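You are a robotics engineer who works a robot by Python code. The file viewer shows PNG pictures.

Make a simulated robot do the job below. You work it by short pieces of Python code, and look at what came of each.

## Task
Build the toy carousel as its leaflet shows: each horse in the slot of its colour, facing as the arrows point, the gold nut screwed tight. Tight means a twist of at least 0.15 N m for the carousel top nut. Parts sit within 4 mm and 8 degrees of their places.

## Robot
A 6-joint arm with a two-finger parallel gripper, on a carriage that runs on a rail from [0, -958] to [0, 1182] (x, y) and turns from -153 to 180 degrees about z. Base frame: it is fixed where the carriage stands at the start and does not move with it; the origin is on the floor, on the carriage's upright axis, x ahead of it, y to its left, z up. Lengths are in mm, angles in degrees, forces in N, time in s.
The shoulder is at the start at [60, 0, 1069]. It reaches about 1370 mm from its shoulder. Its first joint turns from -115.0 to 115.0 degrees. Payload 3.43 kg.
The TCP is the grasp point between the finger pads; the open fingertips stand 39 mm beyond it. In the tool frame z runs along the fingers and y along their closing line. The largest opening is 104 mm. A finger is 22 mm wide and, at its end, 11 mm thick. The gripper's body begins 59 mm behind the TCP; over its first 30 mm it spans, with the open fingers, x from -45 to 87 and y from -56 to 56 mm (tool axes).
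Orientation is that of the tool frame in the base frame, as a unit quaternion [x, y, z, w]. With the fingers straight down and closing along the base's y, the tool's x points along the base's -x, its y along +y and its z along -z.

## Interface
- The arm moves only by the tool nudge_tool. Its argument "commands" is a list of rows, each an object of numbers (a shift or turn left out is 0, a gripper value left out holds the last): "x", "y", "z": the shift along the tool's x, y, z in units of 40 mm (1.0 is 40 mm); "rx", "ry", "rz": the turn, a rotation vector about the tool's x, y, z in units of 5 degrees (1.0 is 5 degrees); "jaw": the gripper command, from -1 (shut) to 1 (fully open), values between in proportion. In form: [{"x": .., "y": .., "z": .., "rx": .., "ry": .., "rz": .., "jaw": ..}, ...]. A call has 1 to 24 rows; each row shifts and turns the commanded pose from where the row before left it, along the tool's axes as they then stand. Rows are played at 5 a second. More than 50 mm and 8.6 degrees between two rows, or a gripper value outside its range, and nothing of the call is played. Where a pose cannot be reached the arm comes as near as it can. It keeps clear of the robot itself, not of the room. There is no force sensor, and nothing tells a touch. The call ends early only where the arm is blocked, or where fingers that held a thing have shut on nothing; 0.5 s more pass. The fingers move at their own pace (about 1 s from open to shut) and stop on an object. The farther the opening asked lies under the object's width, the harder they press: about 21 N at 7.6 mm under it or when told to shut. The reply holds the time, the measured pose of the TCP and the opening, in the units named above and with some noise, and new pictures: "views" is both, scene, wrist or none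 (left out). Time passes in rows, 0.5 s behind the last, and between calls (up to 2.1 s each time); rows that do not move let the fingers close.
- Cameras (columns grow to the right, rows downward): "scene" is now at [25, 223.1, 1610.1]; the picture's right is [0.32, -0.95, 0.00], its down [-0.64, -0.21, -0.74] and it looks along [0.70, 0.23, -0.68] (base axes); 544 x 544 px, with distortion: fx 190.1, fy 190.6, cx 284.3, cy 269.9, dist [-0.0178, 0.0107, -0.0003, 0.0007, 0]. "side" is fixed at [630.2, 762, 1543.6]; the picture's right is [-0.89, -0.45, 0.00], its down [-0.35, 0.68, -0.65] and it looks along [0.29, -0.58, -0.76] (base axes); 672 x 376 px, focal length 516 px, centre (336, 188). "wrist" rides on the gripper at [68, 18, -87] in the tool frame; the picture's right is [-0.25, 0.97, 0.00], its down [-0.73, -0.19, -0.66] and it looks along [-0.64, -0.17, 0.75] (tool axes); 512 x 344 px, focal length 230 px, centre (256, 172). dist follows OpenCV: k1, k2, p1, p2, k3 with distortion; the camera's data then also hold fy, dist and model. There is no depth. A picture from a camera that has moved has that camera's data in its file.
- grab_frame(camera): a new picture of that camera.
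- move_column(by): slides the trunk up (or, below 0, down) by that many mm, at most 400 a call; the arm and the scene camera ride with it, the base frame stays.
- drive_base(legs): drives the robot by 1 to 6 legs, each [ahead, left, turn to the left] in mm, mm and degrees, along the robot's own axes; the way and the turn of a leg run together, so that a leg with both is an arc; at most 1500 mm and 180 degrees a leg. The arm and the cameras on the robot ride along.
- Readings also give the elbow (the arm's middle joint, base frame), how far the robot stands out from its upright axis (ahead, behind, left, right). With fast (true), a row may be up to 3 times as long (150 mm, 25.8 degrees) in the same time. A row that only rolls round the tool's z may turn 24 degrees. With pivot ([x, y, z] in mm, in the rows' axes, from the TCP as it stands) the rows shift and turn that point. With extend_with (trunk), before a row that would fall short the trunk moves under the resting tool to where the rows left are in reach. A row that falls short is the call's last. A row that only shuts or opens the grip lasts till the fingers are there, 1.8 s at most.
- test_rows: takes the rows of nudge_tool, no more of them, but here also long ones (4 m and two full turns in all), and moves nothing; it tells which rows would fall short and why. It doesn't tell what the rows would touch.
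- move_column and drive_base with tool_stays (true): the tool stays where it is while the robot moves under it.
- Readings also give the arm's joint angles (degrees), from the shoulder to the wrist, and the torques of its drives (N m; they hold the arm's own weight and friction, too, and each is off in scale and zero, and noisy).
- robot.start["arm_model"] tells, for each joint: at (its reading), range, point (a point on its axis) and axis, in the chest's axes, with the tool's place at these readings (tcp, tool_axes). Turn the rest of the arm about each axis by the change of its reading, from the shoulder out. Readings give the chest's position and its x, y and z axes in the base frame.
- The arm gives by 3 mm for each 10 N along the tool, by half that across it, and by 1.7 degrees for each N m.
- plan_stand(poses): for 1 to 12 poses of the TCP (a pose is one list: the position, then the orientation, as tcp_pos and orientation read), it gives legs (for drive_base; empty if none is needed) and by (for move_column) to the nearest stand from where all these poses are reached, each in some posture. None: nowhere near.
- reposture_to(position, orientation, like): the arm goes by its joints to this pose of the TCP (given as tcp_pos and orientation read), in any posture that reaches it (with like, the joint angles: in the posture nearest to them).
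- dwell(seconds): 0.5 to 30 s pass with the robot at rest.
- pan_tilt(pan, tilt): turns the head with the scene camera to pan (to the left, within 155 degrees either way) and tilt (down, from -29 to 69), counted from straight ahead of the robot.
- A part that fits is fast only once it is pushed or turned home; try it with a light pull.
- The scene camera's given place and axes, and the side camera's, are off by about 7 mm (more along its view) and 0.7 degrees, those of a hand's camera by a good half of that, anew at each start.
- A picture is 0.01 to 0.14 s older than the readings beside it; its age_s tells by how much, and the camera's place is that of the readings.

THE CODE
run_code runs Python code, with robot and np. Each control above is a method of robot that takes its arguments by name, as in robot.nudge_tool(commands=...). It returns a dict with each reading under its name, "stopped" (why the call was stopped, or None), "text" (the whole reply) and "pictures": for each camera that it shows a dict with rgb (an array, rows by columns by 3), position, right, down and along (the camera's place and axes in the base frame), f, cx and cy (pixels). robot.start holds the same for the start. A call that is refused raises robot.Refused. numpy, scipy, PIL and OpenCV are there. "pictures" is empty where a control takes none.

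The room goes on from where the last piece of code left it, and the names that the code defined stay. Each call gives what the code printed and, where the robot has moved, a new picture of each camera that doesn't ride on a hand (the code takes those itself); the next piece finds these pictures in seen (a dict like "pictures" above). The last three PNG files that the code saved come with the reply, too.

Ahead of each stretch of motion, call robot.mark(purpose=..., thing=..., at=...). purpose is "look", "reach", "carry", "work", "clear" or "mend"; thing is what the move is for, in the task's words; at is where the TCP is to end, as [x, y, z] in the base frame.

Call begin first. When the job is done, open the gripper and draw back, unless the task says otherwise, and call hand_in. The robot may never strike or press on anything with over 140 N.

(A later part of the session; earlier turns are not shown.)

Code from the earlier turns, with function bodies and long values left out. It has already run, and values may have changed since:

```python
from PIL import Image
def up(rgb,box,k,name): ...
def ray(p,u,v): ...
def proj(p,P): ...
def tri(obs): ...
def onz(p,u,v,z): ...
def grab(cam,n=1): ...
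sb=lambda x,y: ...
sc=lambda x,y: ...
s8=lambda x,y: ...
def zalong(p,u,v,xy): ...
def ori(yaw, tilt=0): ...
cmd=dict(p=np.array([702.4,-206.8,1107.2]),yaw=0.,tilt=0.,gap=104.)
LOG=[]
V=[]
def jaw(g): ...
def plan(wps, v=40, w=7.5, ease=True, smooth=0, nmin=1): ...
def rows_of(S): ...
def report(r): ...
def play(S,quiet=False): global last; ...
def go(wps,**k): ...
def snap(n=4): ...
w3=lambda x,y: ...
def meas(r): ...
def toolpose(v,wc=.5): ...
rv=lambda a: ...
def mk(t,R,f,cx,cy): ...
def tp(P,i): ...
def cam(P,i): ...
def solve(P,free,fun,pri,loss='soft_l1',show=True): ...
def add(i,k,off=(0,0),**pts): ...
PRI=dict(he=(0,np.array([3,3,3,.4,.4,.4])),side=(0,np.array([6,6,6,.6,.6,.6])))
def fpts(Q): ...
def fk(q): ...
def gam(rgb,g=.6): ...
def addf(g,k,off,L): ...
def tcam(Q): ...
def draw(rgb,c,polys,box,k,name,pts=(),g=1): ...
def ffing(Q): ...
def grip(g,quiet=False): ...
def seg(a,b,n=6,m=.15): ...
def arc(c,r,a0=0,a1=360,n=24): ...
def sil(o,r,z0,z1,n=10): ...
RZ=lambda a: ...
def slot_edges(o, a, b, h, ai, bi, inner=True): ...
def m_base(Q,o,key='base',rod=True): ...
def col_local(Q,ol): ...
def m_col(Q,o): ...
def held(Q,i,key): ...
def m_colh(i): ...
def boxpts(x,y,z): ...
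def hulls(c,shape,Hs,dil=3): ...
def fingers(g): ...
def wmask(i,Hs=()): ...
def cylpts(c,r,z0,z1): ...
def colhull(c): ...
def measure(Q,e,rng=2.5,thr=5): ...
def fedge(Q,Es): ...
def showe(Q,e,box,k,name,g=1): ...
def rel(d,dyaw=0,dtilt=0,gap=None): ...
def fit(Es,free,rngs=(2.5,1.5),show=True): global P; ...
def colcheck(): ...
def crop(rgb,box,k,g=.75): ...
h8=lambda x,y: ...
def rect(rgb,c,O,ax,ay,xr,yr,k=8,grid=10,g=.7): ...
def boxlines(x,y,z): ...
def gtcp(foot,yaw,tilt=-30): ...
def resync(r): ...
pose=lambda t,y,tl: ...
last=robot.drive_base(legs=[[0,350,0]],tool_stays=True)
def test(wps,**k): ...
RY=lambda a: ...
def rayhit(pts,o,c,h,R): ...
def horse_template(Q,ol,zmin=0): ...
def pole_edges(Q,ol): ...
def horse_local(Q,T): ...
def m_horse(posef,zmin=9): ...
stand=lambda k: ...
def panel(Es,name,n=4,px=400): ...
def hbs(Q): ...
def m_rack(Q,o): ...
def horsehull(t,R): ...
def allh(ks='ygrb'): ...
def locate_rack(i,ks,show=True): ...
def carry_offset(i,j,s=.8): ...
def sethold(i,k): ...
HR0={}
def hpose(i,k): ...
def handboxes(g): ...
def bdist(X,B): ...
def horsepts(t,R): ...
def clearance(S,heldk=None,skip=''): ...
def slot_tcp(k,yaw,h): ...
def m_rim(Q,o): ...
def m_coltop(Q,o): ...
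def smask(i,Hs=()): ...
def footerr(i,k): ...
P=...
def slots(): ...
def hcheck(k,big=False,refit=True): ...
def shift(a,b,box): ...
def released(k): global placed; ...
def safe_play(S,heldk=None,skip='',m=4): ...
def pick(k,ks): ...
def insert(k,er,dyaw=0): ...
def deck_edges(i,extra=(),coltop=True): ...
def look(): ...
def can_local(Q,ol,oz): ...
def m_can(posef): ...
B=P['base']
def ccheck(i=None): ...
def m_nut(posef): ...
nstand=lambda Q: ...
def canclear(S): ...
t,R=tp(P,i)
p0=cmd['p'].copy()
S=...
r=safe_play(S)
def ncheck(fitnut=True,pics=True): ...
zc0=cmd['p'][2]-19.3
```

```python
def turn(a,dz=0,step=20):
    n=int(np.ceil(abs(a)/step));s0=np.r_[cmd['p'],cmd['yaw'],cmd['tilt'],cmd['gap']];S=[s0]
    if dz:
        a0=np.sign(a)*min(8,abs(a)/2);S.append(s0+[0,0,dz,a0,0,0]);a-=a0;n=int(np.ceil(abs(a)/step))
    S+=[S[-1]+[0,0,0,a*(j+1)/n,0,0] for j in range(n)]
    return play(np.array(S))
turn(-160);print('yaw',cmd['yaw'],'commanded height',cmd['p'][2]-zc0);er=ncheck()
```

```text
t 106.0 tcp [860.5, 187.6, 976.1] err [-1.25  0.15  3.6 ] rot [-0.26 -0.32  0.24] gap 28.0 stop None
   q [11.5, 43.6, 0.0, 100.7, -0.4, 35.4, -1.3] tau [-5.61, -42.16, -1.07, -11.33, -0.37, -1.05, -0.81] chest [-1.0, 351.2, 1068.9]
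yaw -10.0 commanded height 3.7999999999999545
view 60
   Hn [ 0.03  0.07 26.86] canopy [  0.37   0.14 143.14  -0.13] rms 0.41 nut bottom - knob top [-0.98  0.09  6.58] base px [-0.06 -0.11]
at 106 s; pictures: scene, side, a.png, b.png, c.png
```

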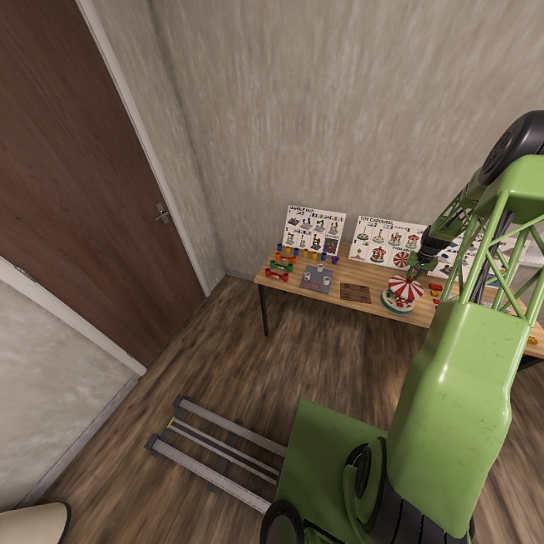

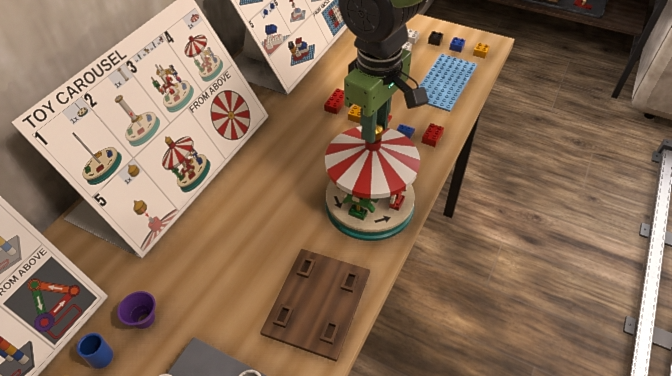

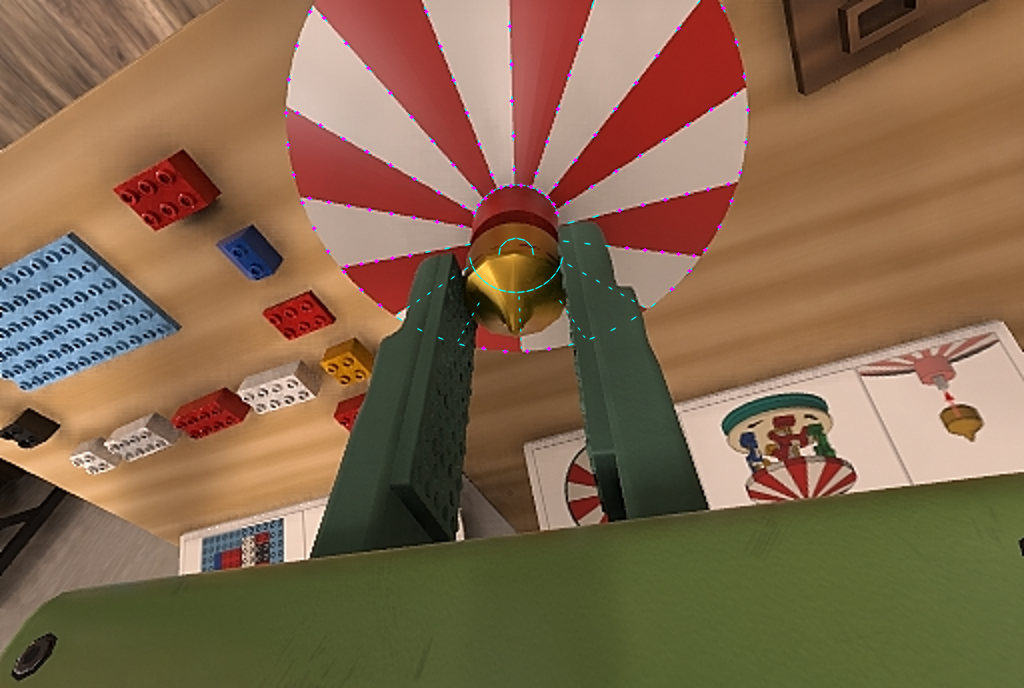

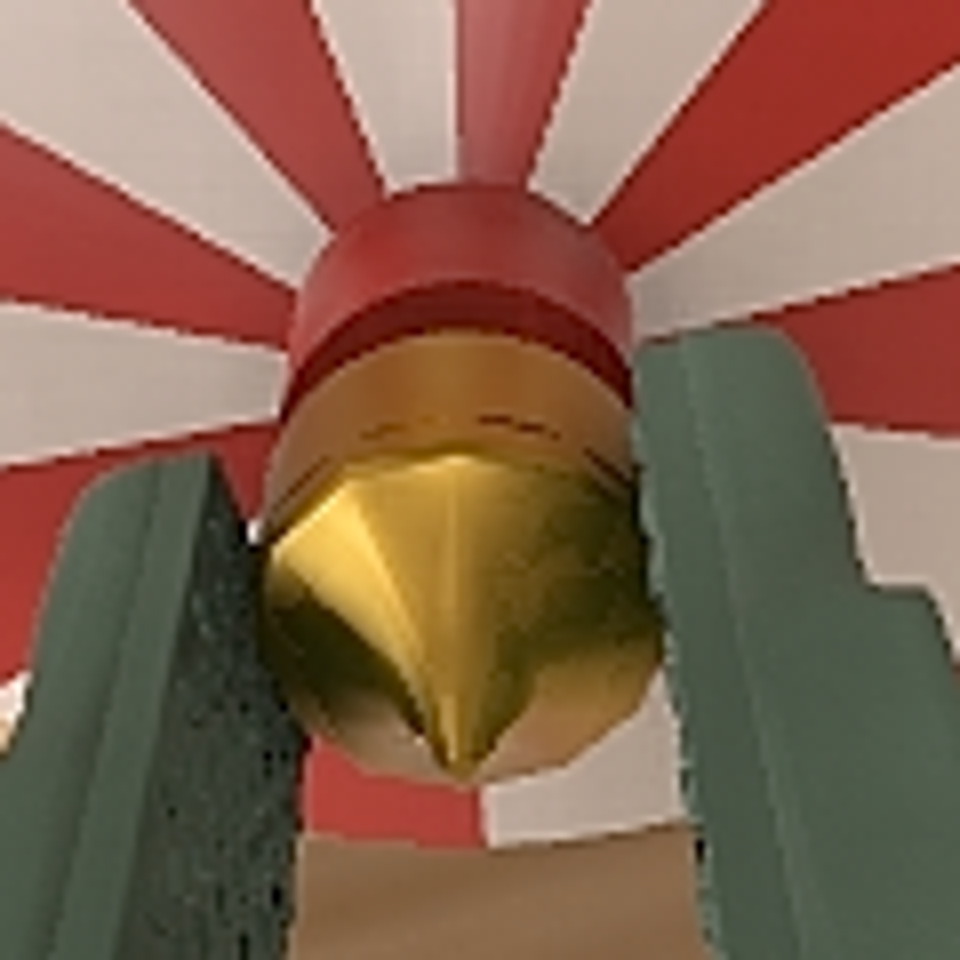

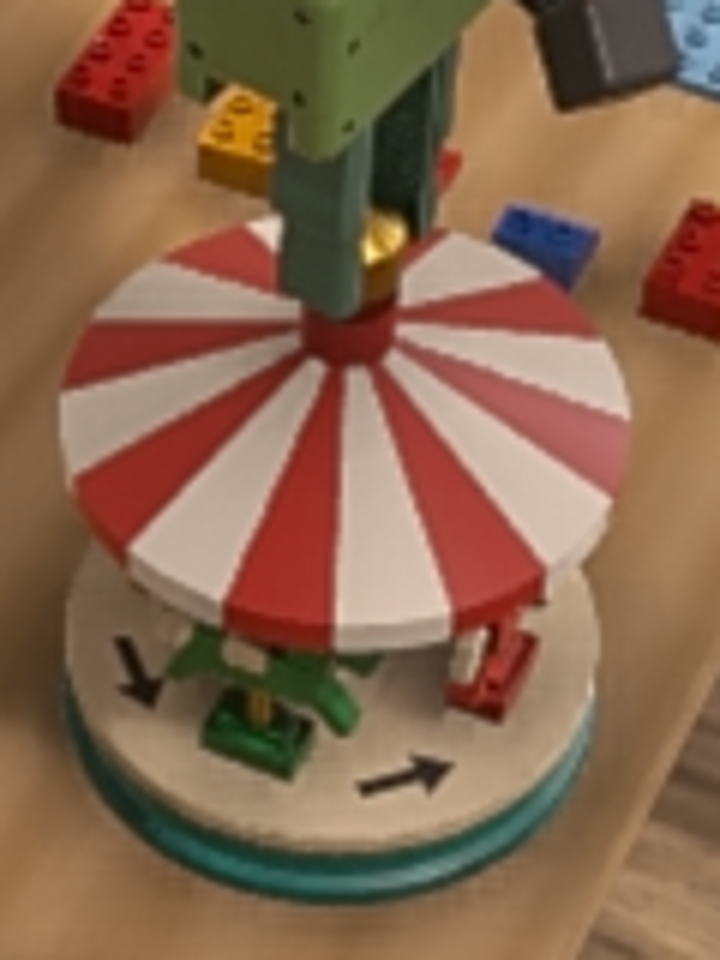

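```python
def turn(a,d=None,step=20):
    s0=np.r_[cmd['p'],cmd['yaw'],cmd['tilt'],cmd['gap']];S=[s0]
    if d is not None:
        a0=np.sign(a)*min(8,abs(a)/2);S.append(s0+[d[0],d[1],d[2],a0,0,0]);a-=a0
    n=int(np.ceil(abs(a)/step));s1=S[-1]
    S+=[s1+[0,0,0,a*(j+1)/n,0,0] for j in range(n)]
    return play(np.array(S))
turn(-165,[-.6,.3,0]);print('yaw',cmd['yaw'],'commanded height',cmd['p'][2]-zc0);er=ncheck()
```

```text
t 108.4 tcp [860.3, 187.8, 975.5] err [-0.85  0.05  3.  ] rot [ 0.   -0.11  0.16] gap 28.0 stop None
   q [11.5, 43.7, 0.0, 100.5, 0.0, 35.7, 163.3] tau [-3.49, -43.04, -1.51, -10.19, -0.87, -0.47, -0.91] chest [-0.7, 351.3, 1068.9]
yaw -175.0 commanded height 3.7999999999999545
view 61
   Hn [ 0.16  0.13 26.74] canopy [  0.08   0.24 143.08  -0.09] rms 0.35 nut bottom - knob top [ 0.38 -0.08  5.97] base px [ 0.01 -0.03]
at 108 s; pictures: scene, side, a.png, b.png, c.png
```

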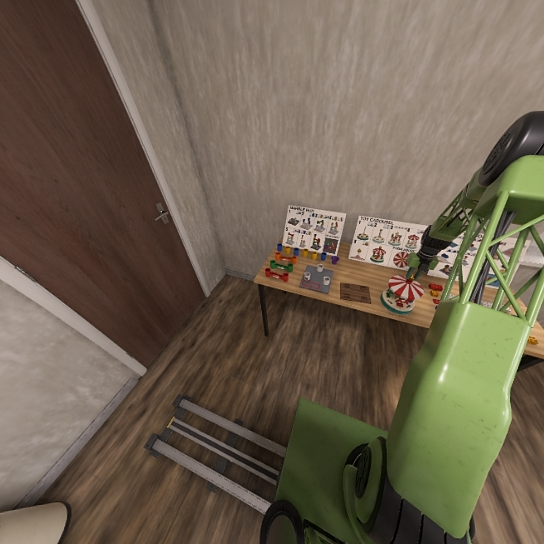

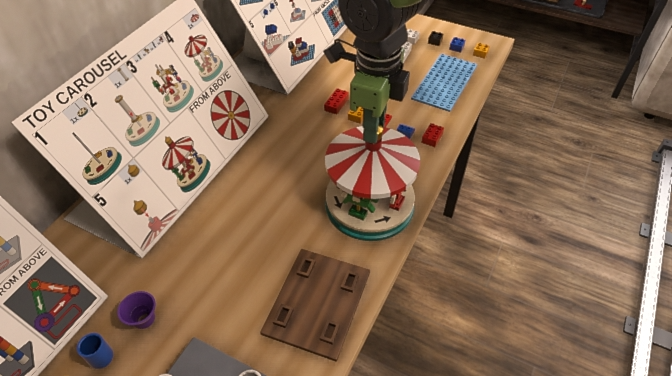

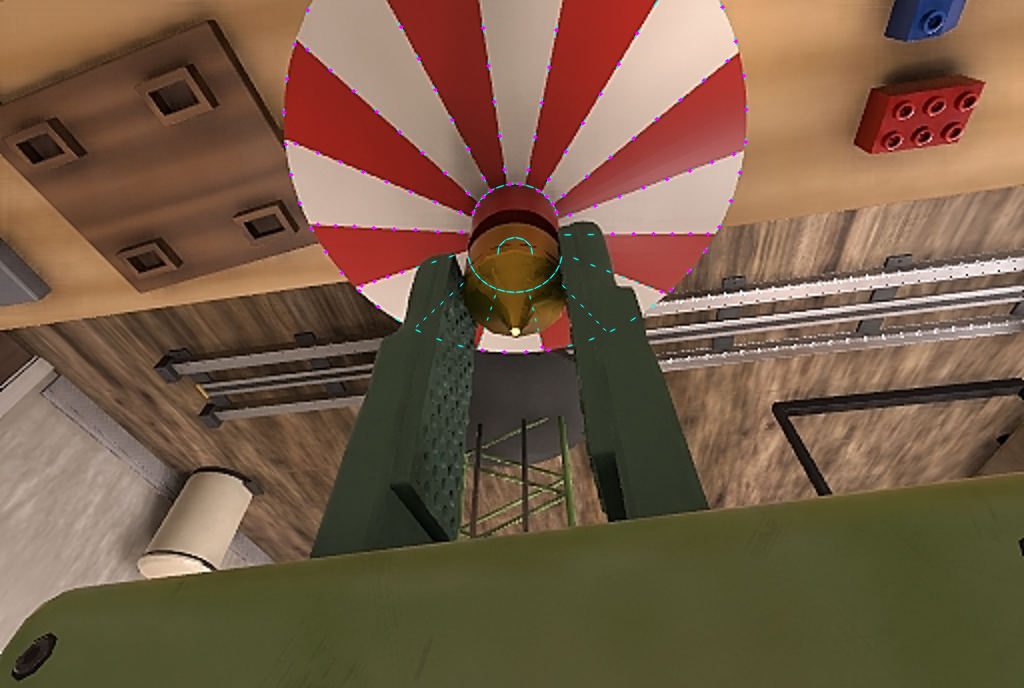

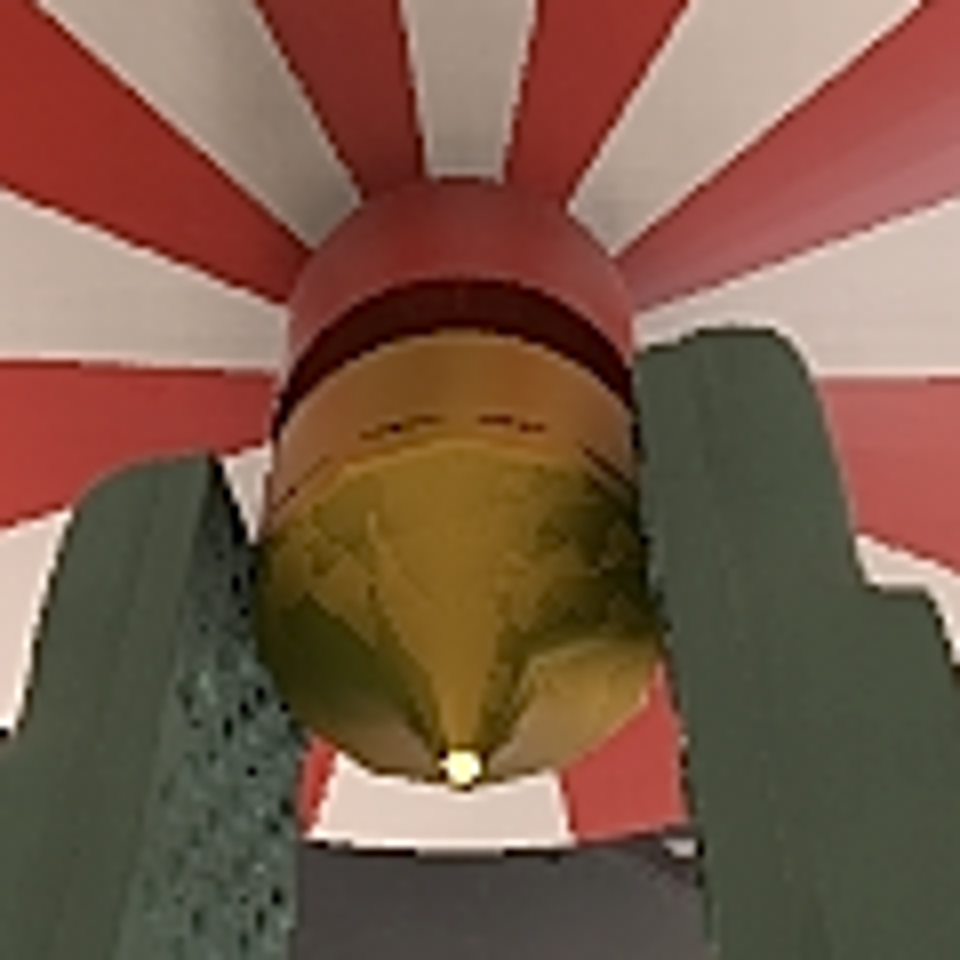

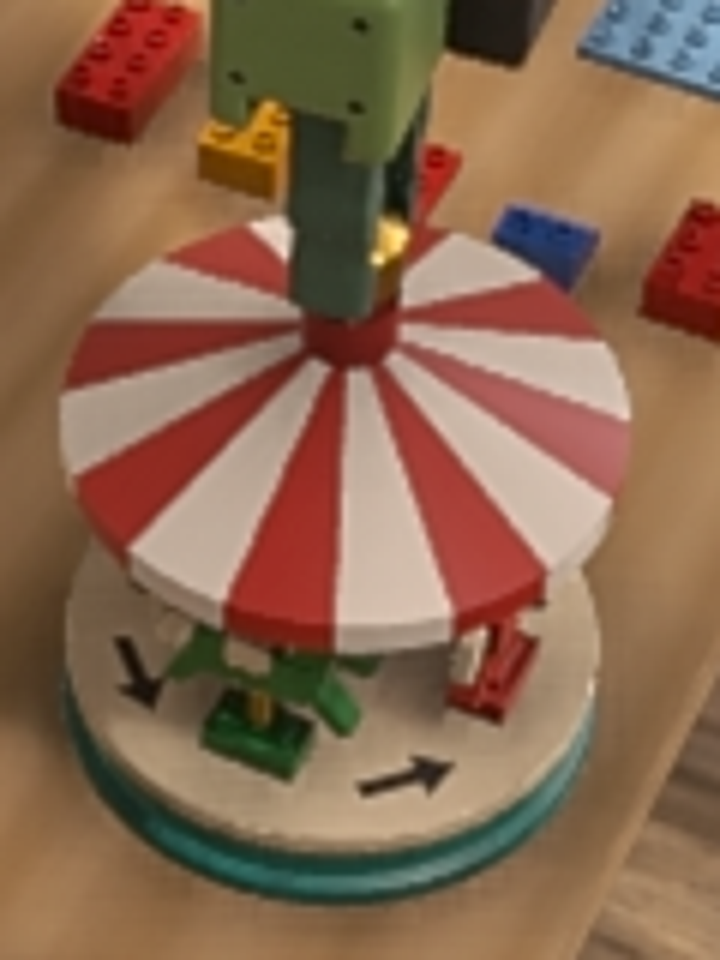

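```python
def rewind(h,to=150):
    s0=np.r_[cmd['p'],cmd['yaw'],cmd['tilt'],cmd['gap']];s1=s0.copy();s1[5]=38
    s2=s1.copy();s2[2]=zc0+h;s2[3]+=8
    a=to-s2[3];n=int(np.ceil(a/23.5));S=[s0,s1,s2]+[s2+[0,0,0,a*(j+1)/n,0,0] for j in range(n)]
    return play(np.array(S))
rewind(5.9);er=ncheck()
```

```text
t 113.2 tcp [860.4, 187.3, 974.7] err [-0.75 -0.45  0.1 ] rot [-0.03 -0.11 -0.02] gap 37.3 stop None
   q [11.6, 43.7, 0.0, 100.5, 0.1, 35.7, -161.7] tau [-5.58, -45.66, -1.14, -10.26, -0.6, -0.33, -0.65] chest [-0.6, 351.2, 1068.9]
view 62
   Hn [ 0.11 -0.   27.07] canopy [  0.07   0.24 142.97   0.07] rms 0.35 nut bottom - knob top [ 0.08 -0.41  5.66] base px [ 0.01 -0.02]
at 113 s; pictures: scene, side, a.png, b.png, c.png
```

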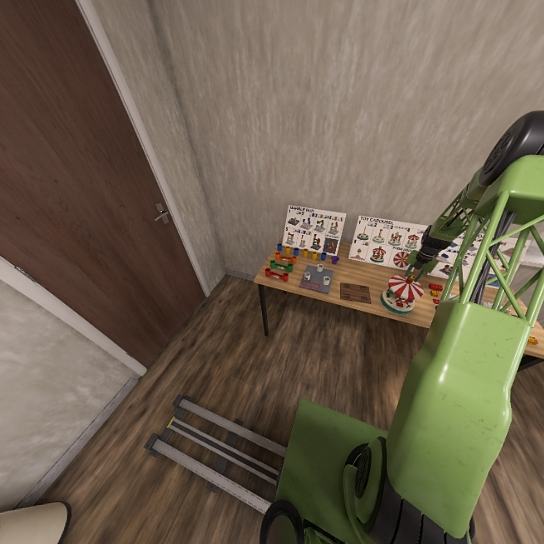

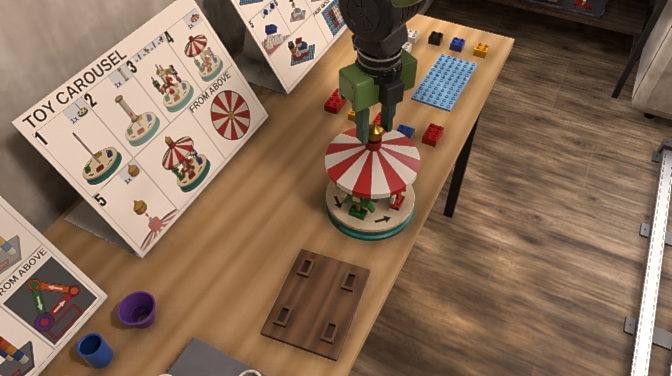

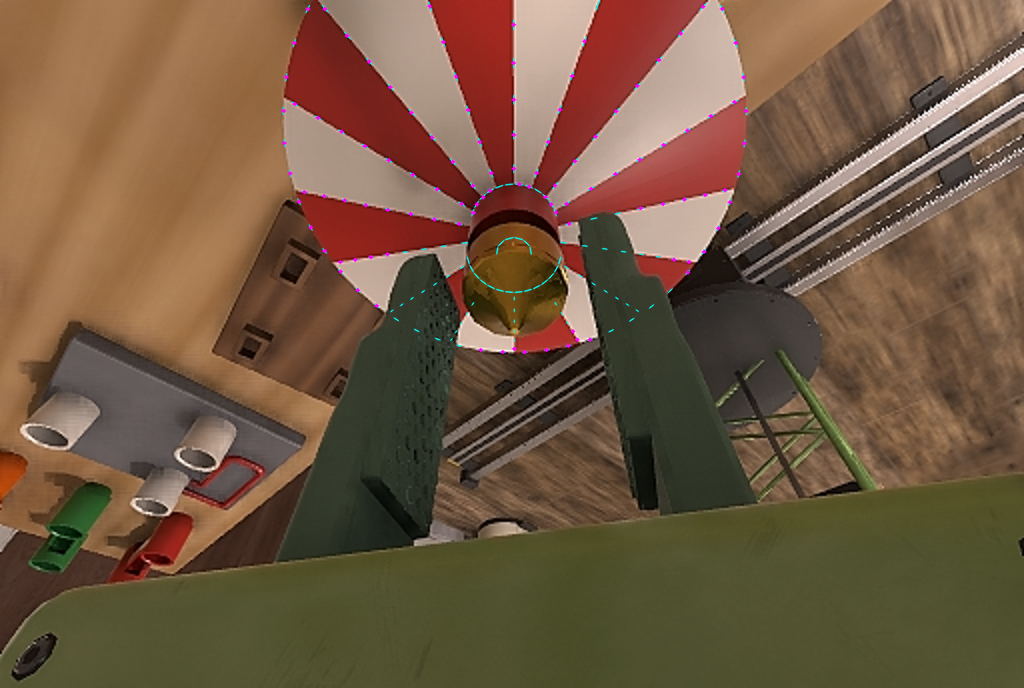

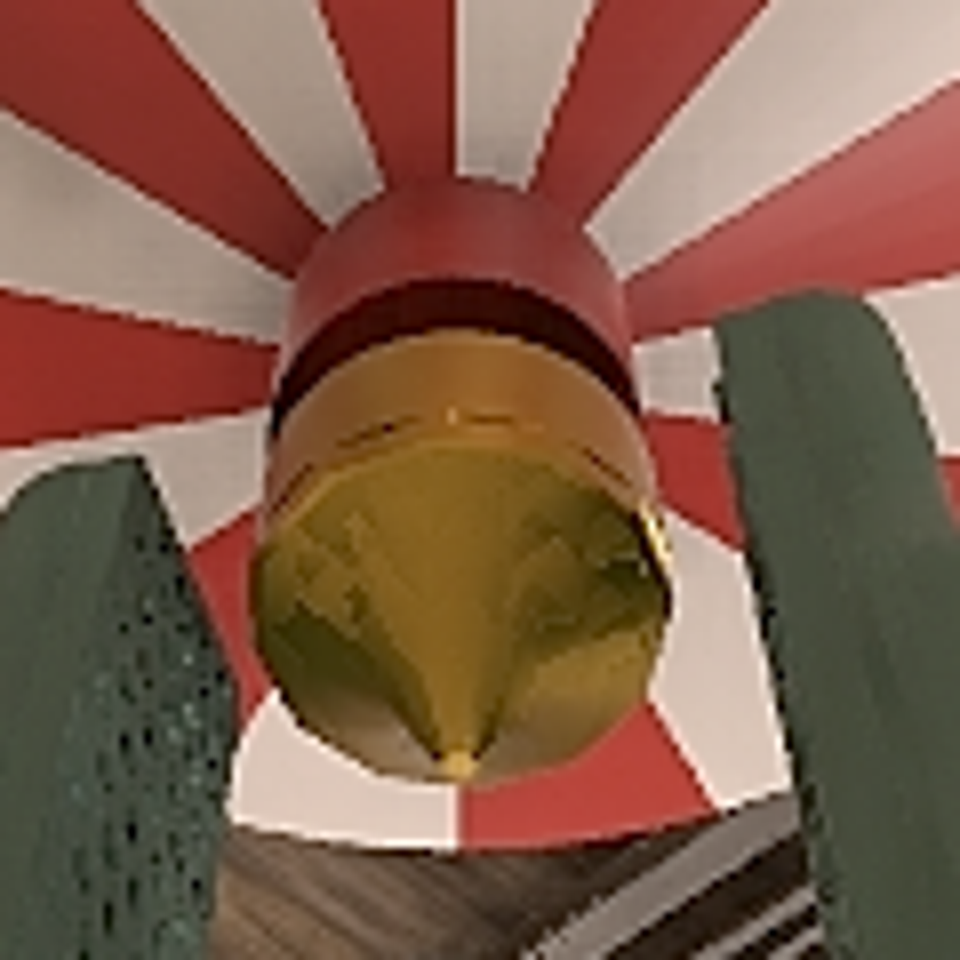

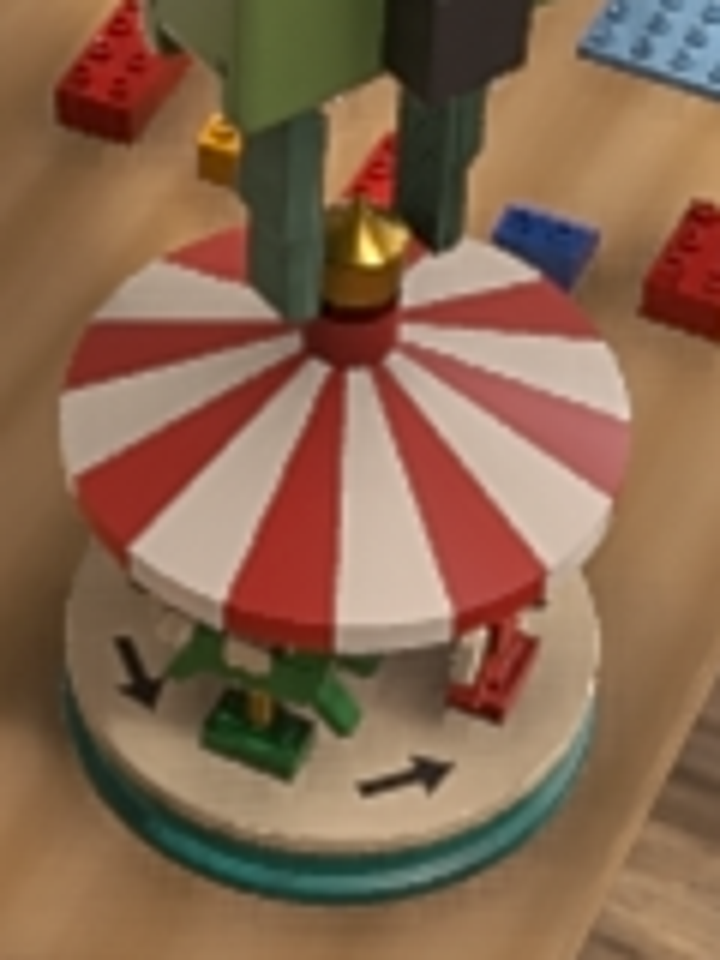

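```python
grip(0,True);turn(-325,[0,.1,-2.2],step=22);print('yaw',cmd['yaw'],'commanded height',cmd['p'][2]-zc0);er=ncheck()
```

```text
t 118.2 tcp [861.5, 188.5, 971.9] err [ 0.35  0.65 -0.5 ] rot [ 0.11  0.12 -0.19] gap 27.9 stop None
   q [11.5, 43.8, 0.0, 100.5, 0.0, 35.7, 163.7] tau [-5.17, -45.23, -1.46, -9.3, -0.84, -0.8, -0.61] chest [-0.6, 351.3, 1068.9]
yaw -175.0 commanded height 3.699999999999932
view 63
   Hn [ 0.13  0.04 26.92] canopy [  0.21   0.18 142.95  -0.11] rms 0.45 nut bottom - knob top [0.26 0.   4.53] base px [-0.08 -0.01]
at 118 s; pictures: scene, side, a.png, b.png, c.png
```

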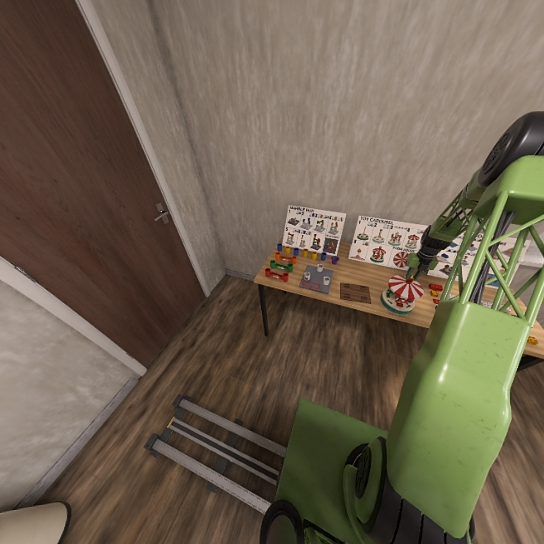

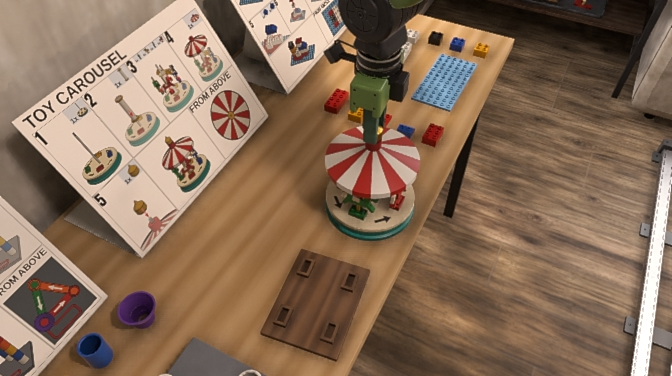

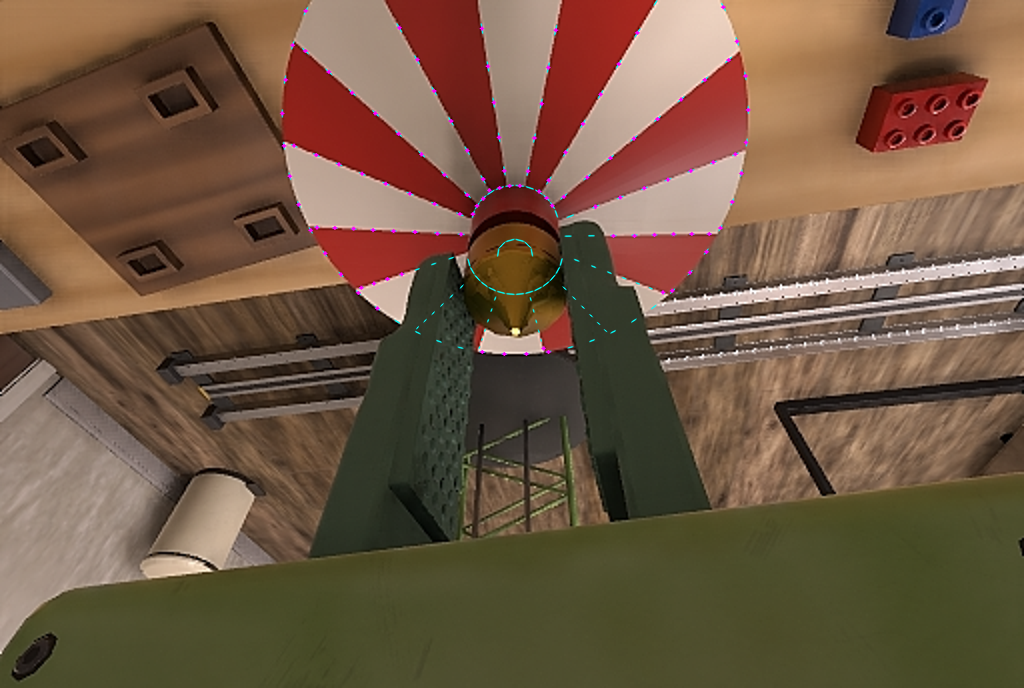

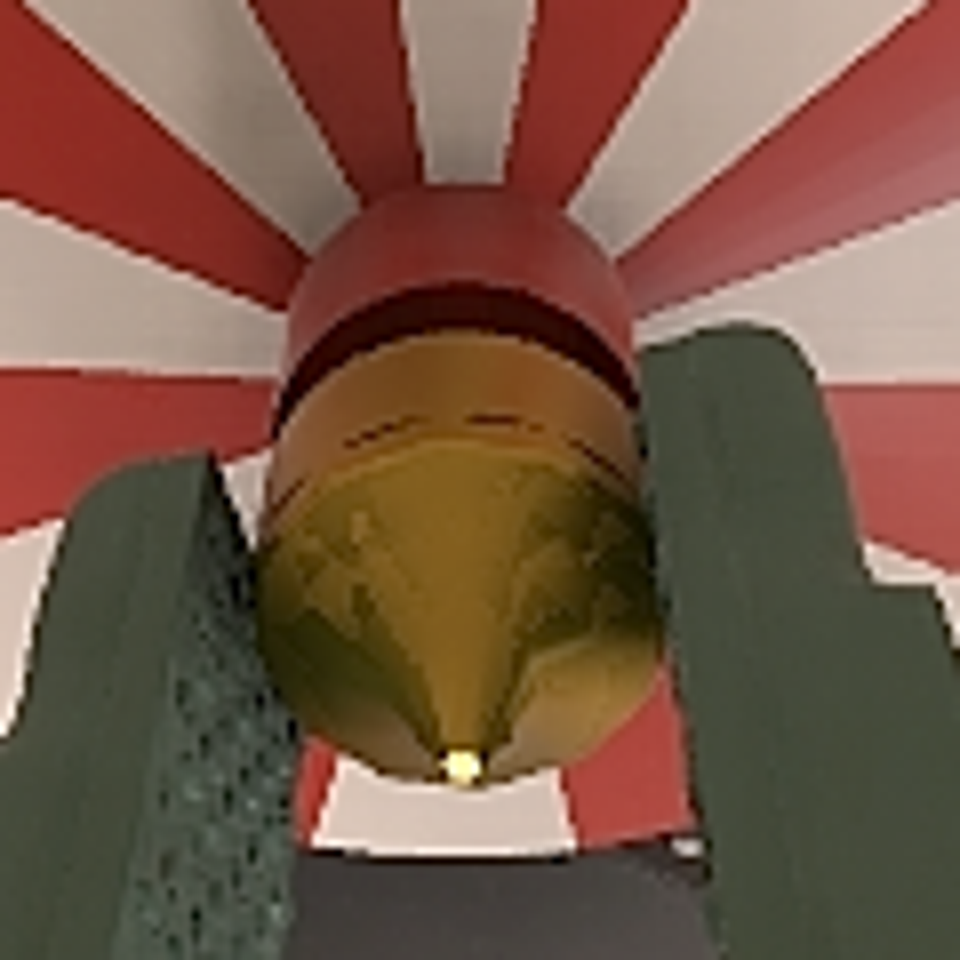

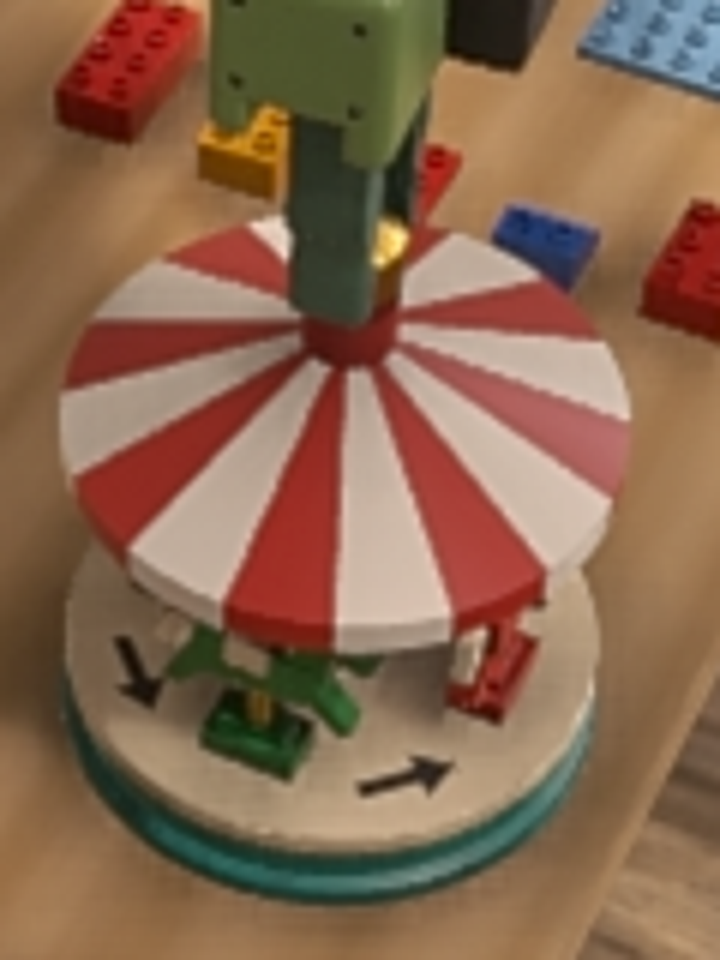

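```python
for dx in(-.3,0):
    h=er[2];rewind(h+.2);grip(0,True);turn(-325,[dx,0,-2.4],step=22);er=ncheck()
    assert .7<h-er[2]<1.6 and abs(P['can'][3]-P['base'][3])<1
```

```text
t 122.9 tcp [861.0, 188.3, 972.2] err [-0.15  0.45 -1.23] rot [-0.17 -0.19  0.23] gap 38.3 stop None
   q [11.5, 43.7, 0.0, 100.7, -0.1, 35.3, -161.6] tau [-6.04, -45.19, -1.68, -9.53, -0.31, -0.36, -0.56] chest [-0.7, 351.2, 1068.9]
t 127.7 tcp [861.1, 188.6, 971.0] err [ 0.25  0.75 -0.03] rot [-0.1  -0.35 -0.07] gap 28.1 stop None
   q [11.5, 43.9, 0.0, 100.7, 0.0, 35.1, 163.6] tau [-3.57, -45.78, -1.57, -10.49, -0.87, -0.64, -0.57] chest [-0.5, 351.3, 1068.8]
view 64
   Hn [ 0.14 -0.06 26.61] canopy [  0.28   0.28 143.01   0.09] rms 0.38 nut bottom - knob top [-0.04  0.07  2.84] base px [-0.07 -0.02]
Traceback (most recent call last):
  File "code68", line 4, in <module>
    assert .7<h-er[2]<1.6 and abs(P['can'][3]-P['base'][3])<1
           ^^^^^^^^^^^^^^^^^^^^^^^^^^^^^^^^^^^^^^^^^^^^^^^^^^
AssertionError
at 128 s; pictures: scene, side, a.png, b.png, c.png
```

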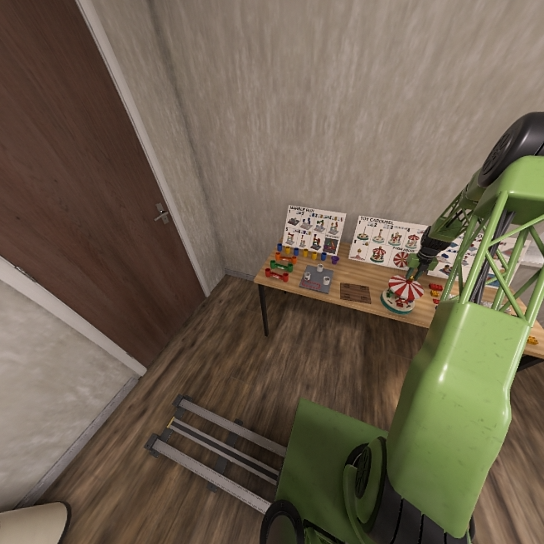

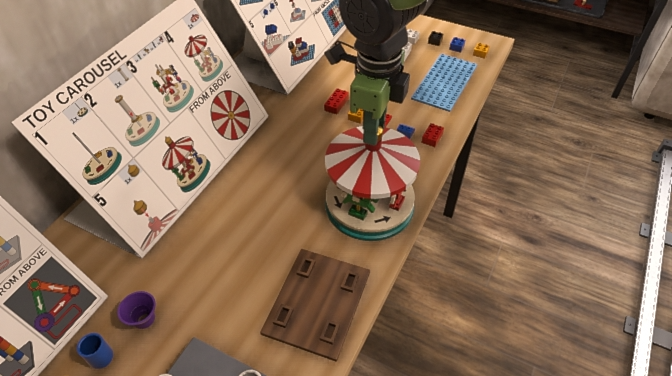

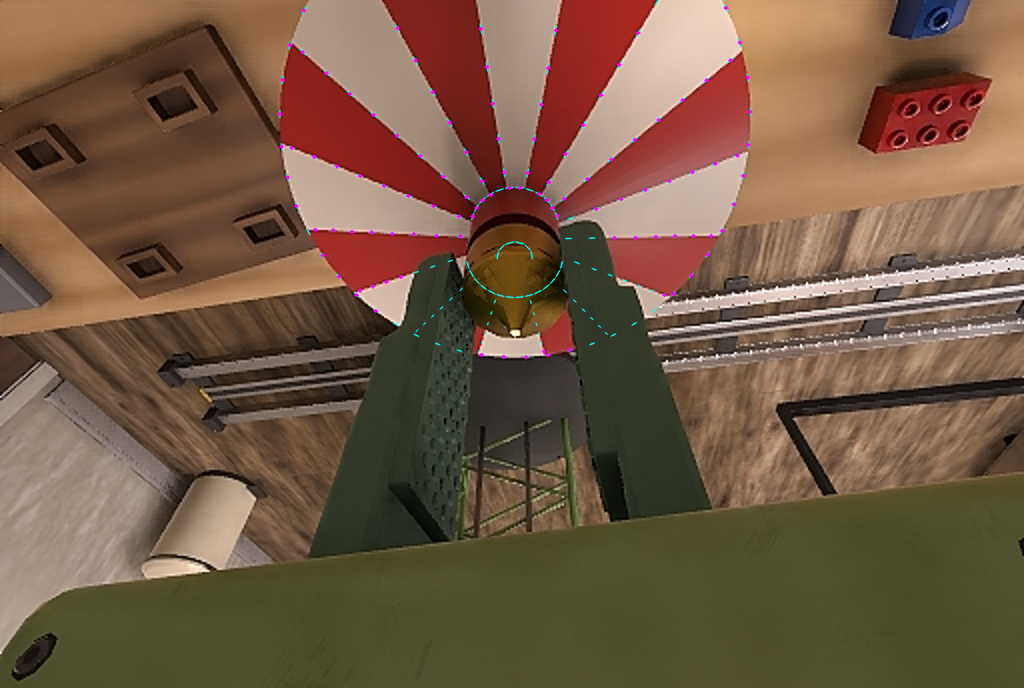

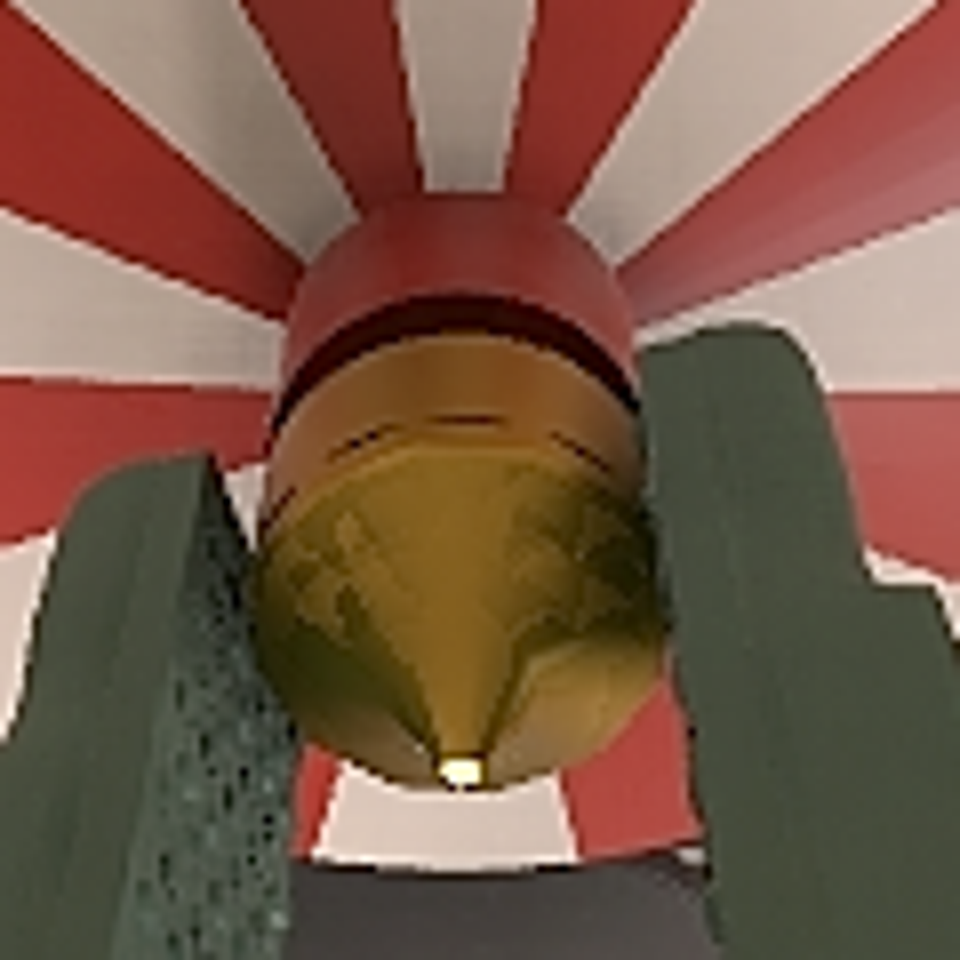

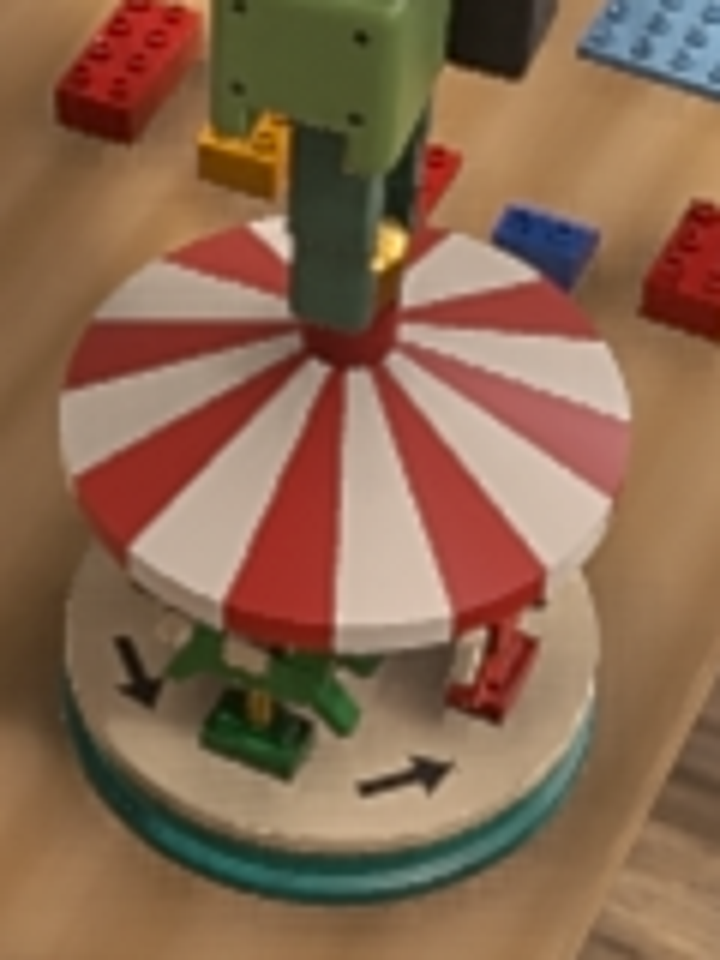

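```python
h=er[2];rewind(h+.6);grip(0,True);turn(-325,[-.2,-.1,-3.2],step=22);er=ncheck()
t6=np.array([r['joint torques'][6] for c,r in LOG]);print('tau6',t6.mean(),t6.std())
```

```text
t 132.4 tcp [860.1, 187.6, 972.4] err [-0.75 -0.25  0.26] rot [ 0.13 -0.39  0.09] gap 38.0 stop None
   q [11.6, 43.8, 0.0, 100.8, 0.1, 35.1, -161.8] tau [-5.78, -44.75, -1.16, -10.02, -0.59, -0.38, -0.51] chest [-0.7, 351.2, 1068.9]
t 137.2 tcp [861.1, 187.1, 969.4] err [ 0.45 -0.65  0.46] rot [-0.21 -0.47 -0.07] gap 27.7 stop None
   q [11.5, 43.9, 0.0, 100.9, -0.3, 34.7, 163.8] tau [-4.88, -43.8, -1.19, -6.39, -0.66, 0.41, -0.7] chest [-0.5, 351.2, 1068.9]
view 65
   Hn [ 0.36  0.02 26.67] canopy [  0.2    0.11 142.9   -0.22] rms 0.36 nut bottom - knob top [0.09 0.03 1.92] base px [-0.07 -0.05]
tau6 -0.6542666666666668 0.09954795605915552
at 137 s; pictures: scene, side, a.png, b.png, c.png
```

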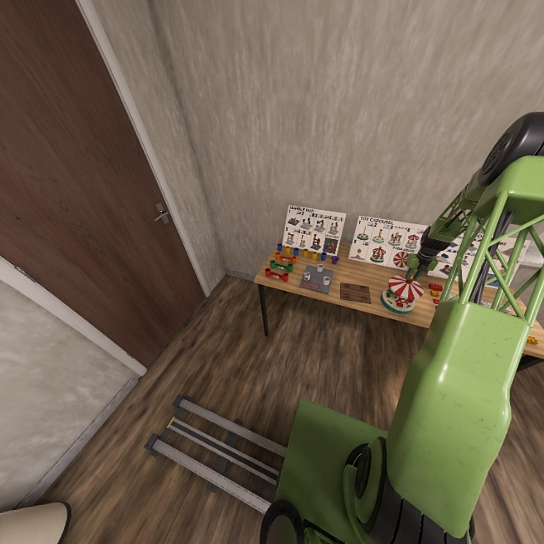

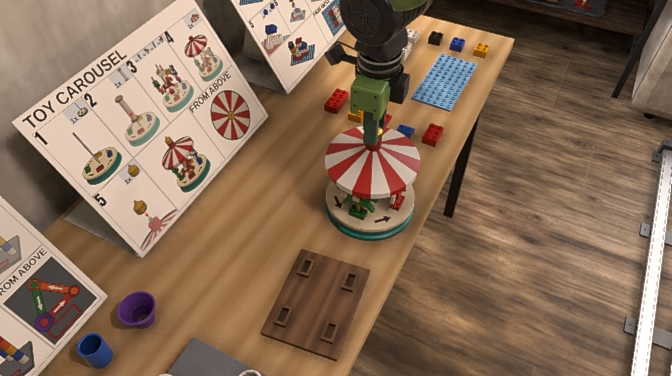

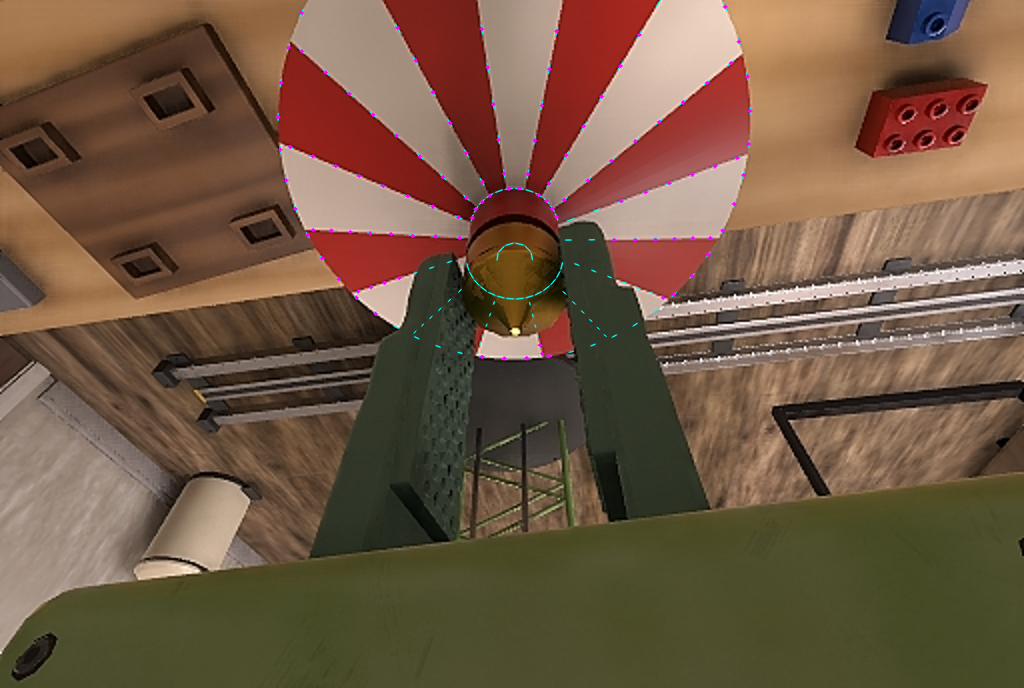

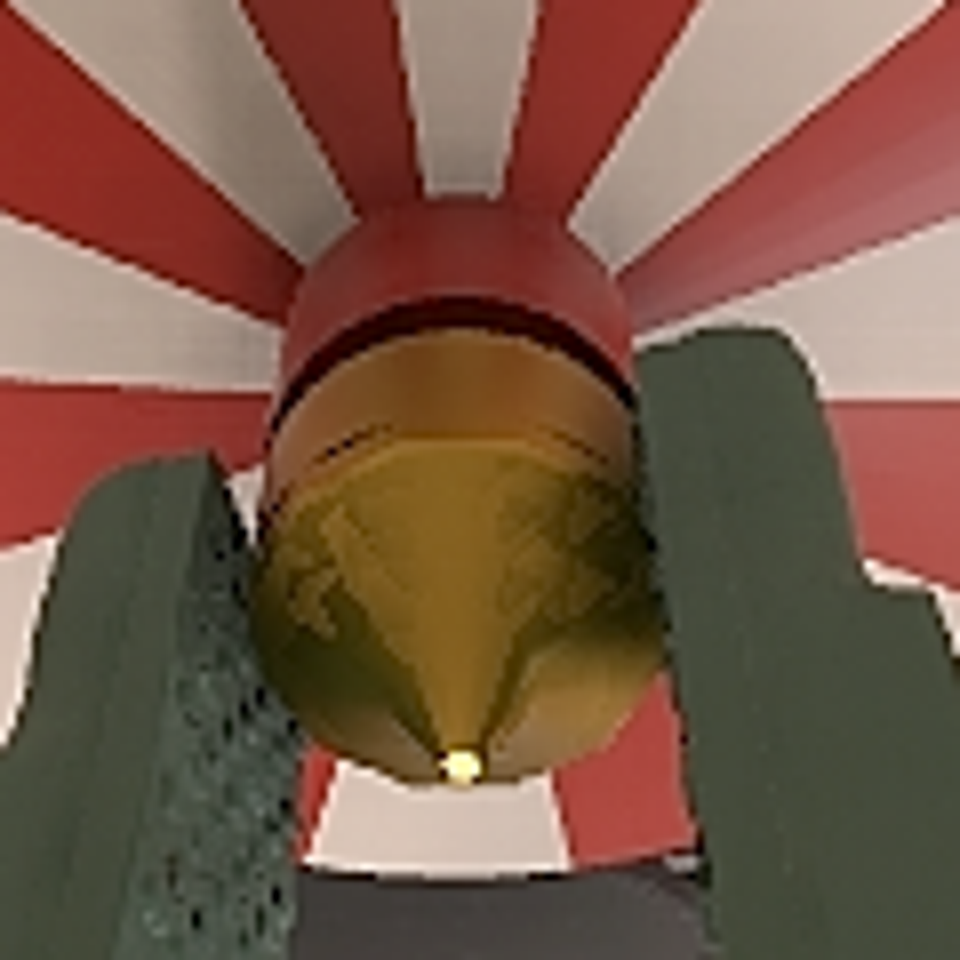

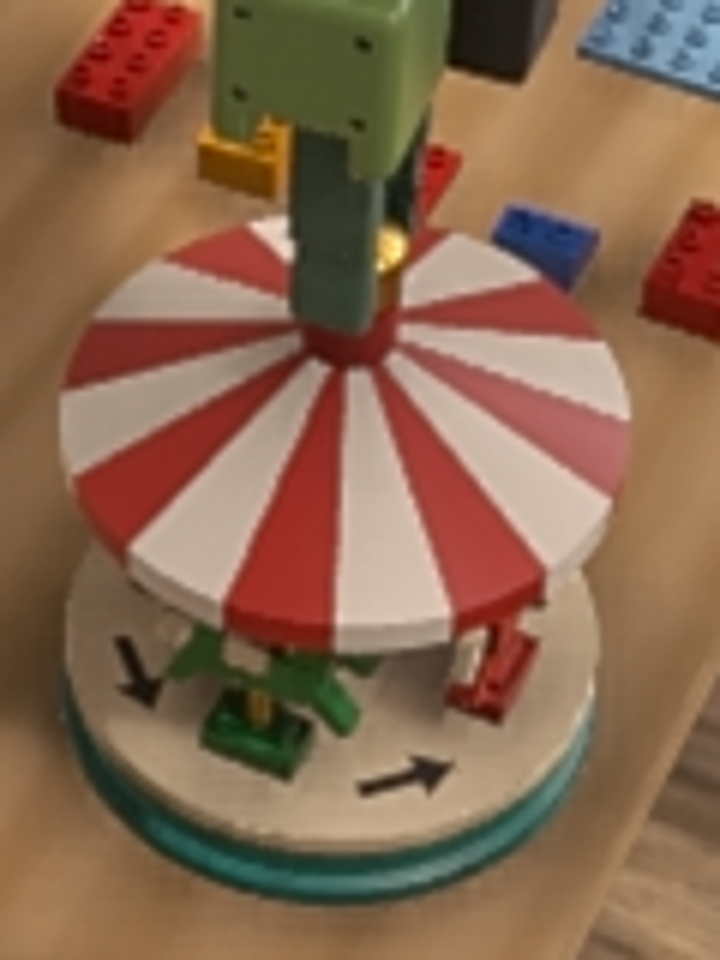

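```python
TZ=-.654
h=er[2];rewind(h+.6);grip(0,True)
for a,d in[(-184,[.2,0,-3.4]),(-72,None),(-69,None)]:
    r=turn(a,d,step=23);er=ncheck();tw=r['joint torques'][6]-TZ;print('yaw',cmd['yaw'],'twist %.2f'%tw)
    if tw>.22 or abs(P['can'][3]-P['base'][3])>1 or er[2]<.45: break
```

```text
t 141.8 tcp [860.9, 186.9, 969.7] err [ 0.25 -0.85 -1.52] rot [ 0.13 -0.39  0.2 ] gap 37.6 stop None
   q [11.6, 43.8, 0.0, 100.9, 0.1, 34.9, -161.9] tau [-6.14, -47.09, -0.91, -9.32, -0.57, -0.22, -0.42] chest [-0.4, 351.2, 1068.9]
t 145.0 tcp [860.0, 186.8, 970.0] err [-0.85 -0.95  2.18] rot [-0.21 -0.3   0.54] gap 28.2 stop None
   q [11.5, 44.0, 0.0, 100.8, 0.0, 35.0, 21.9] tau [-4.85, -43.73, -1.86, -10.45, -0.54, -0.2, -0.34] chest [-0.7, 351.1, 1068.9]
view 66
   Hn [ 0.25  0.15 26.83] canopy [  0.34  -0.06 143.21  -1.11] rms 0.38 nut bottom - knob top [-0.35  0.05  0.81] base px [-0.39 -0.31]
yaw -34.0 twist 0.31
at 145 s; pictures: scene, side, a.png, b.png, c.png
```

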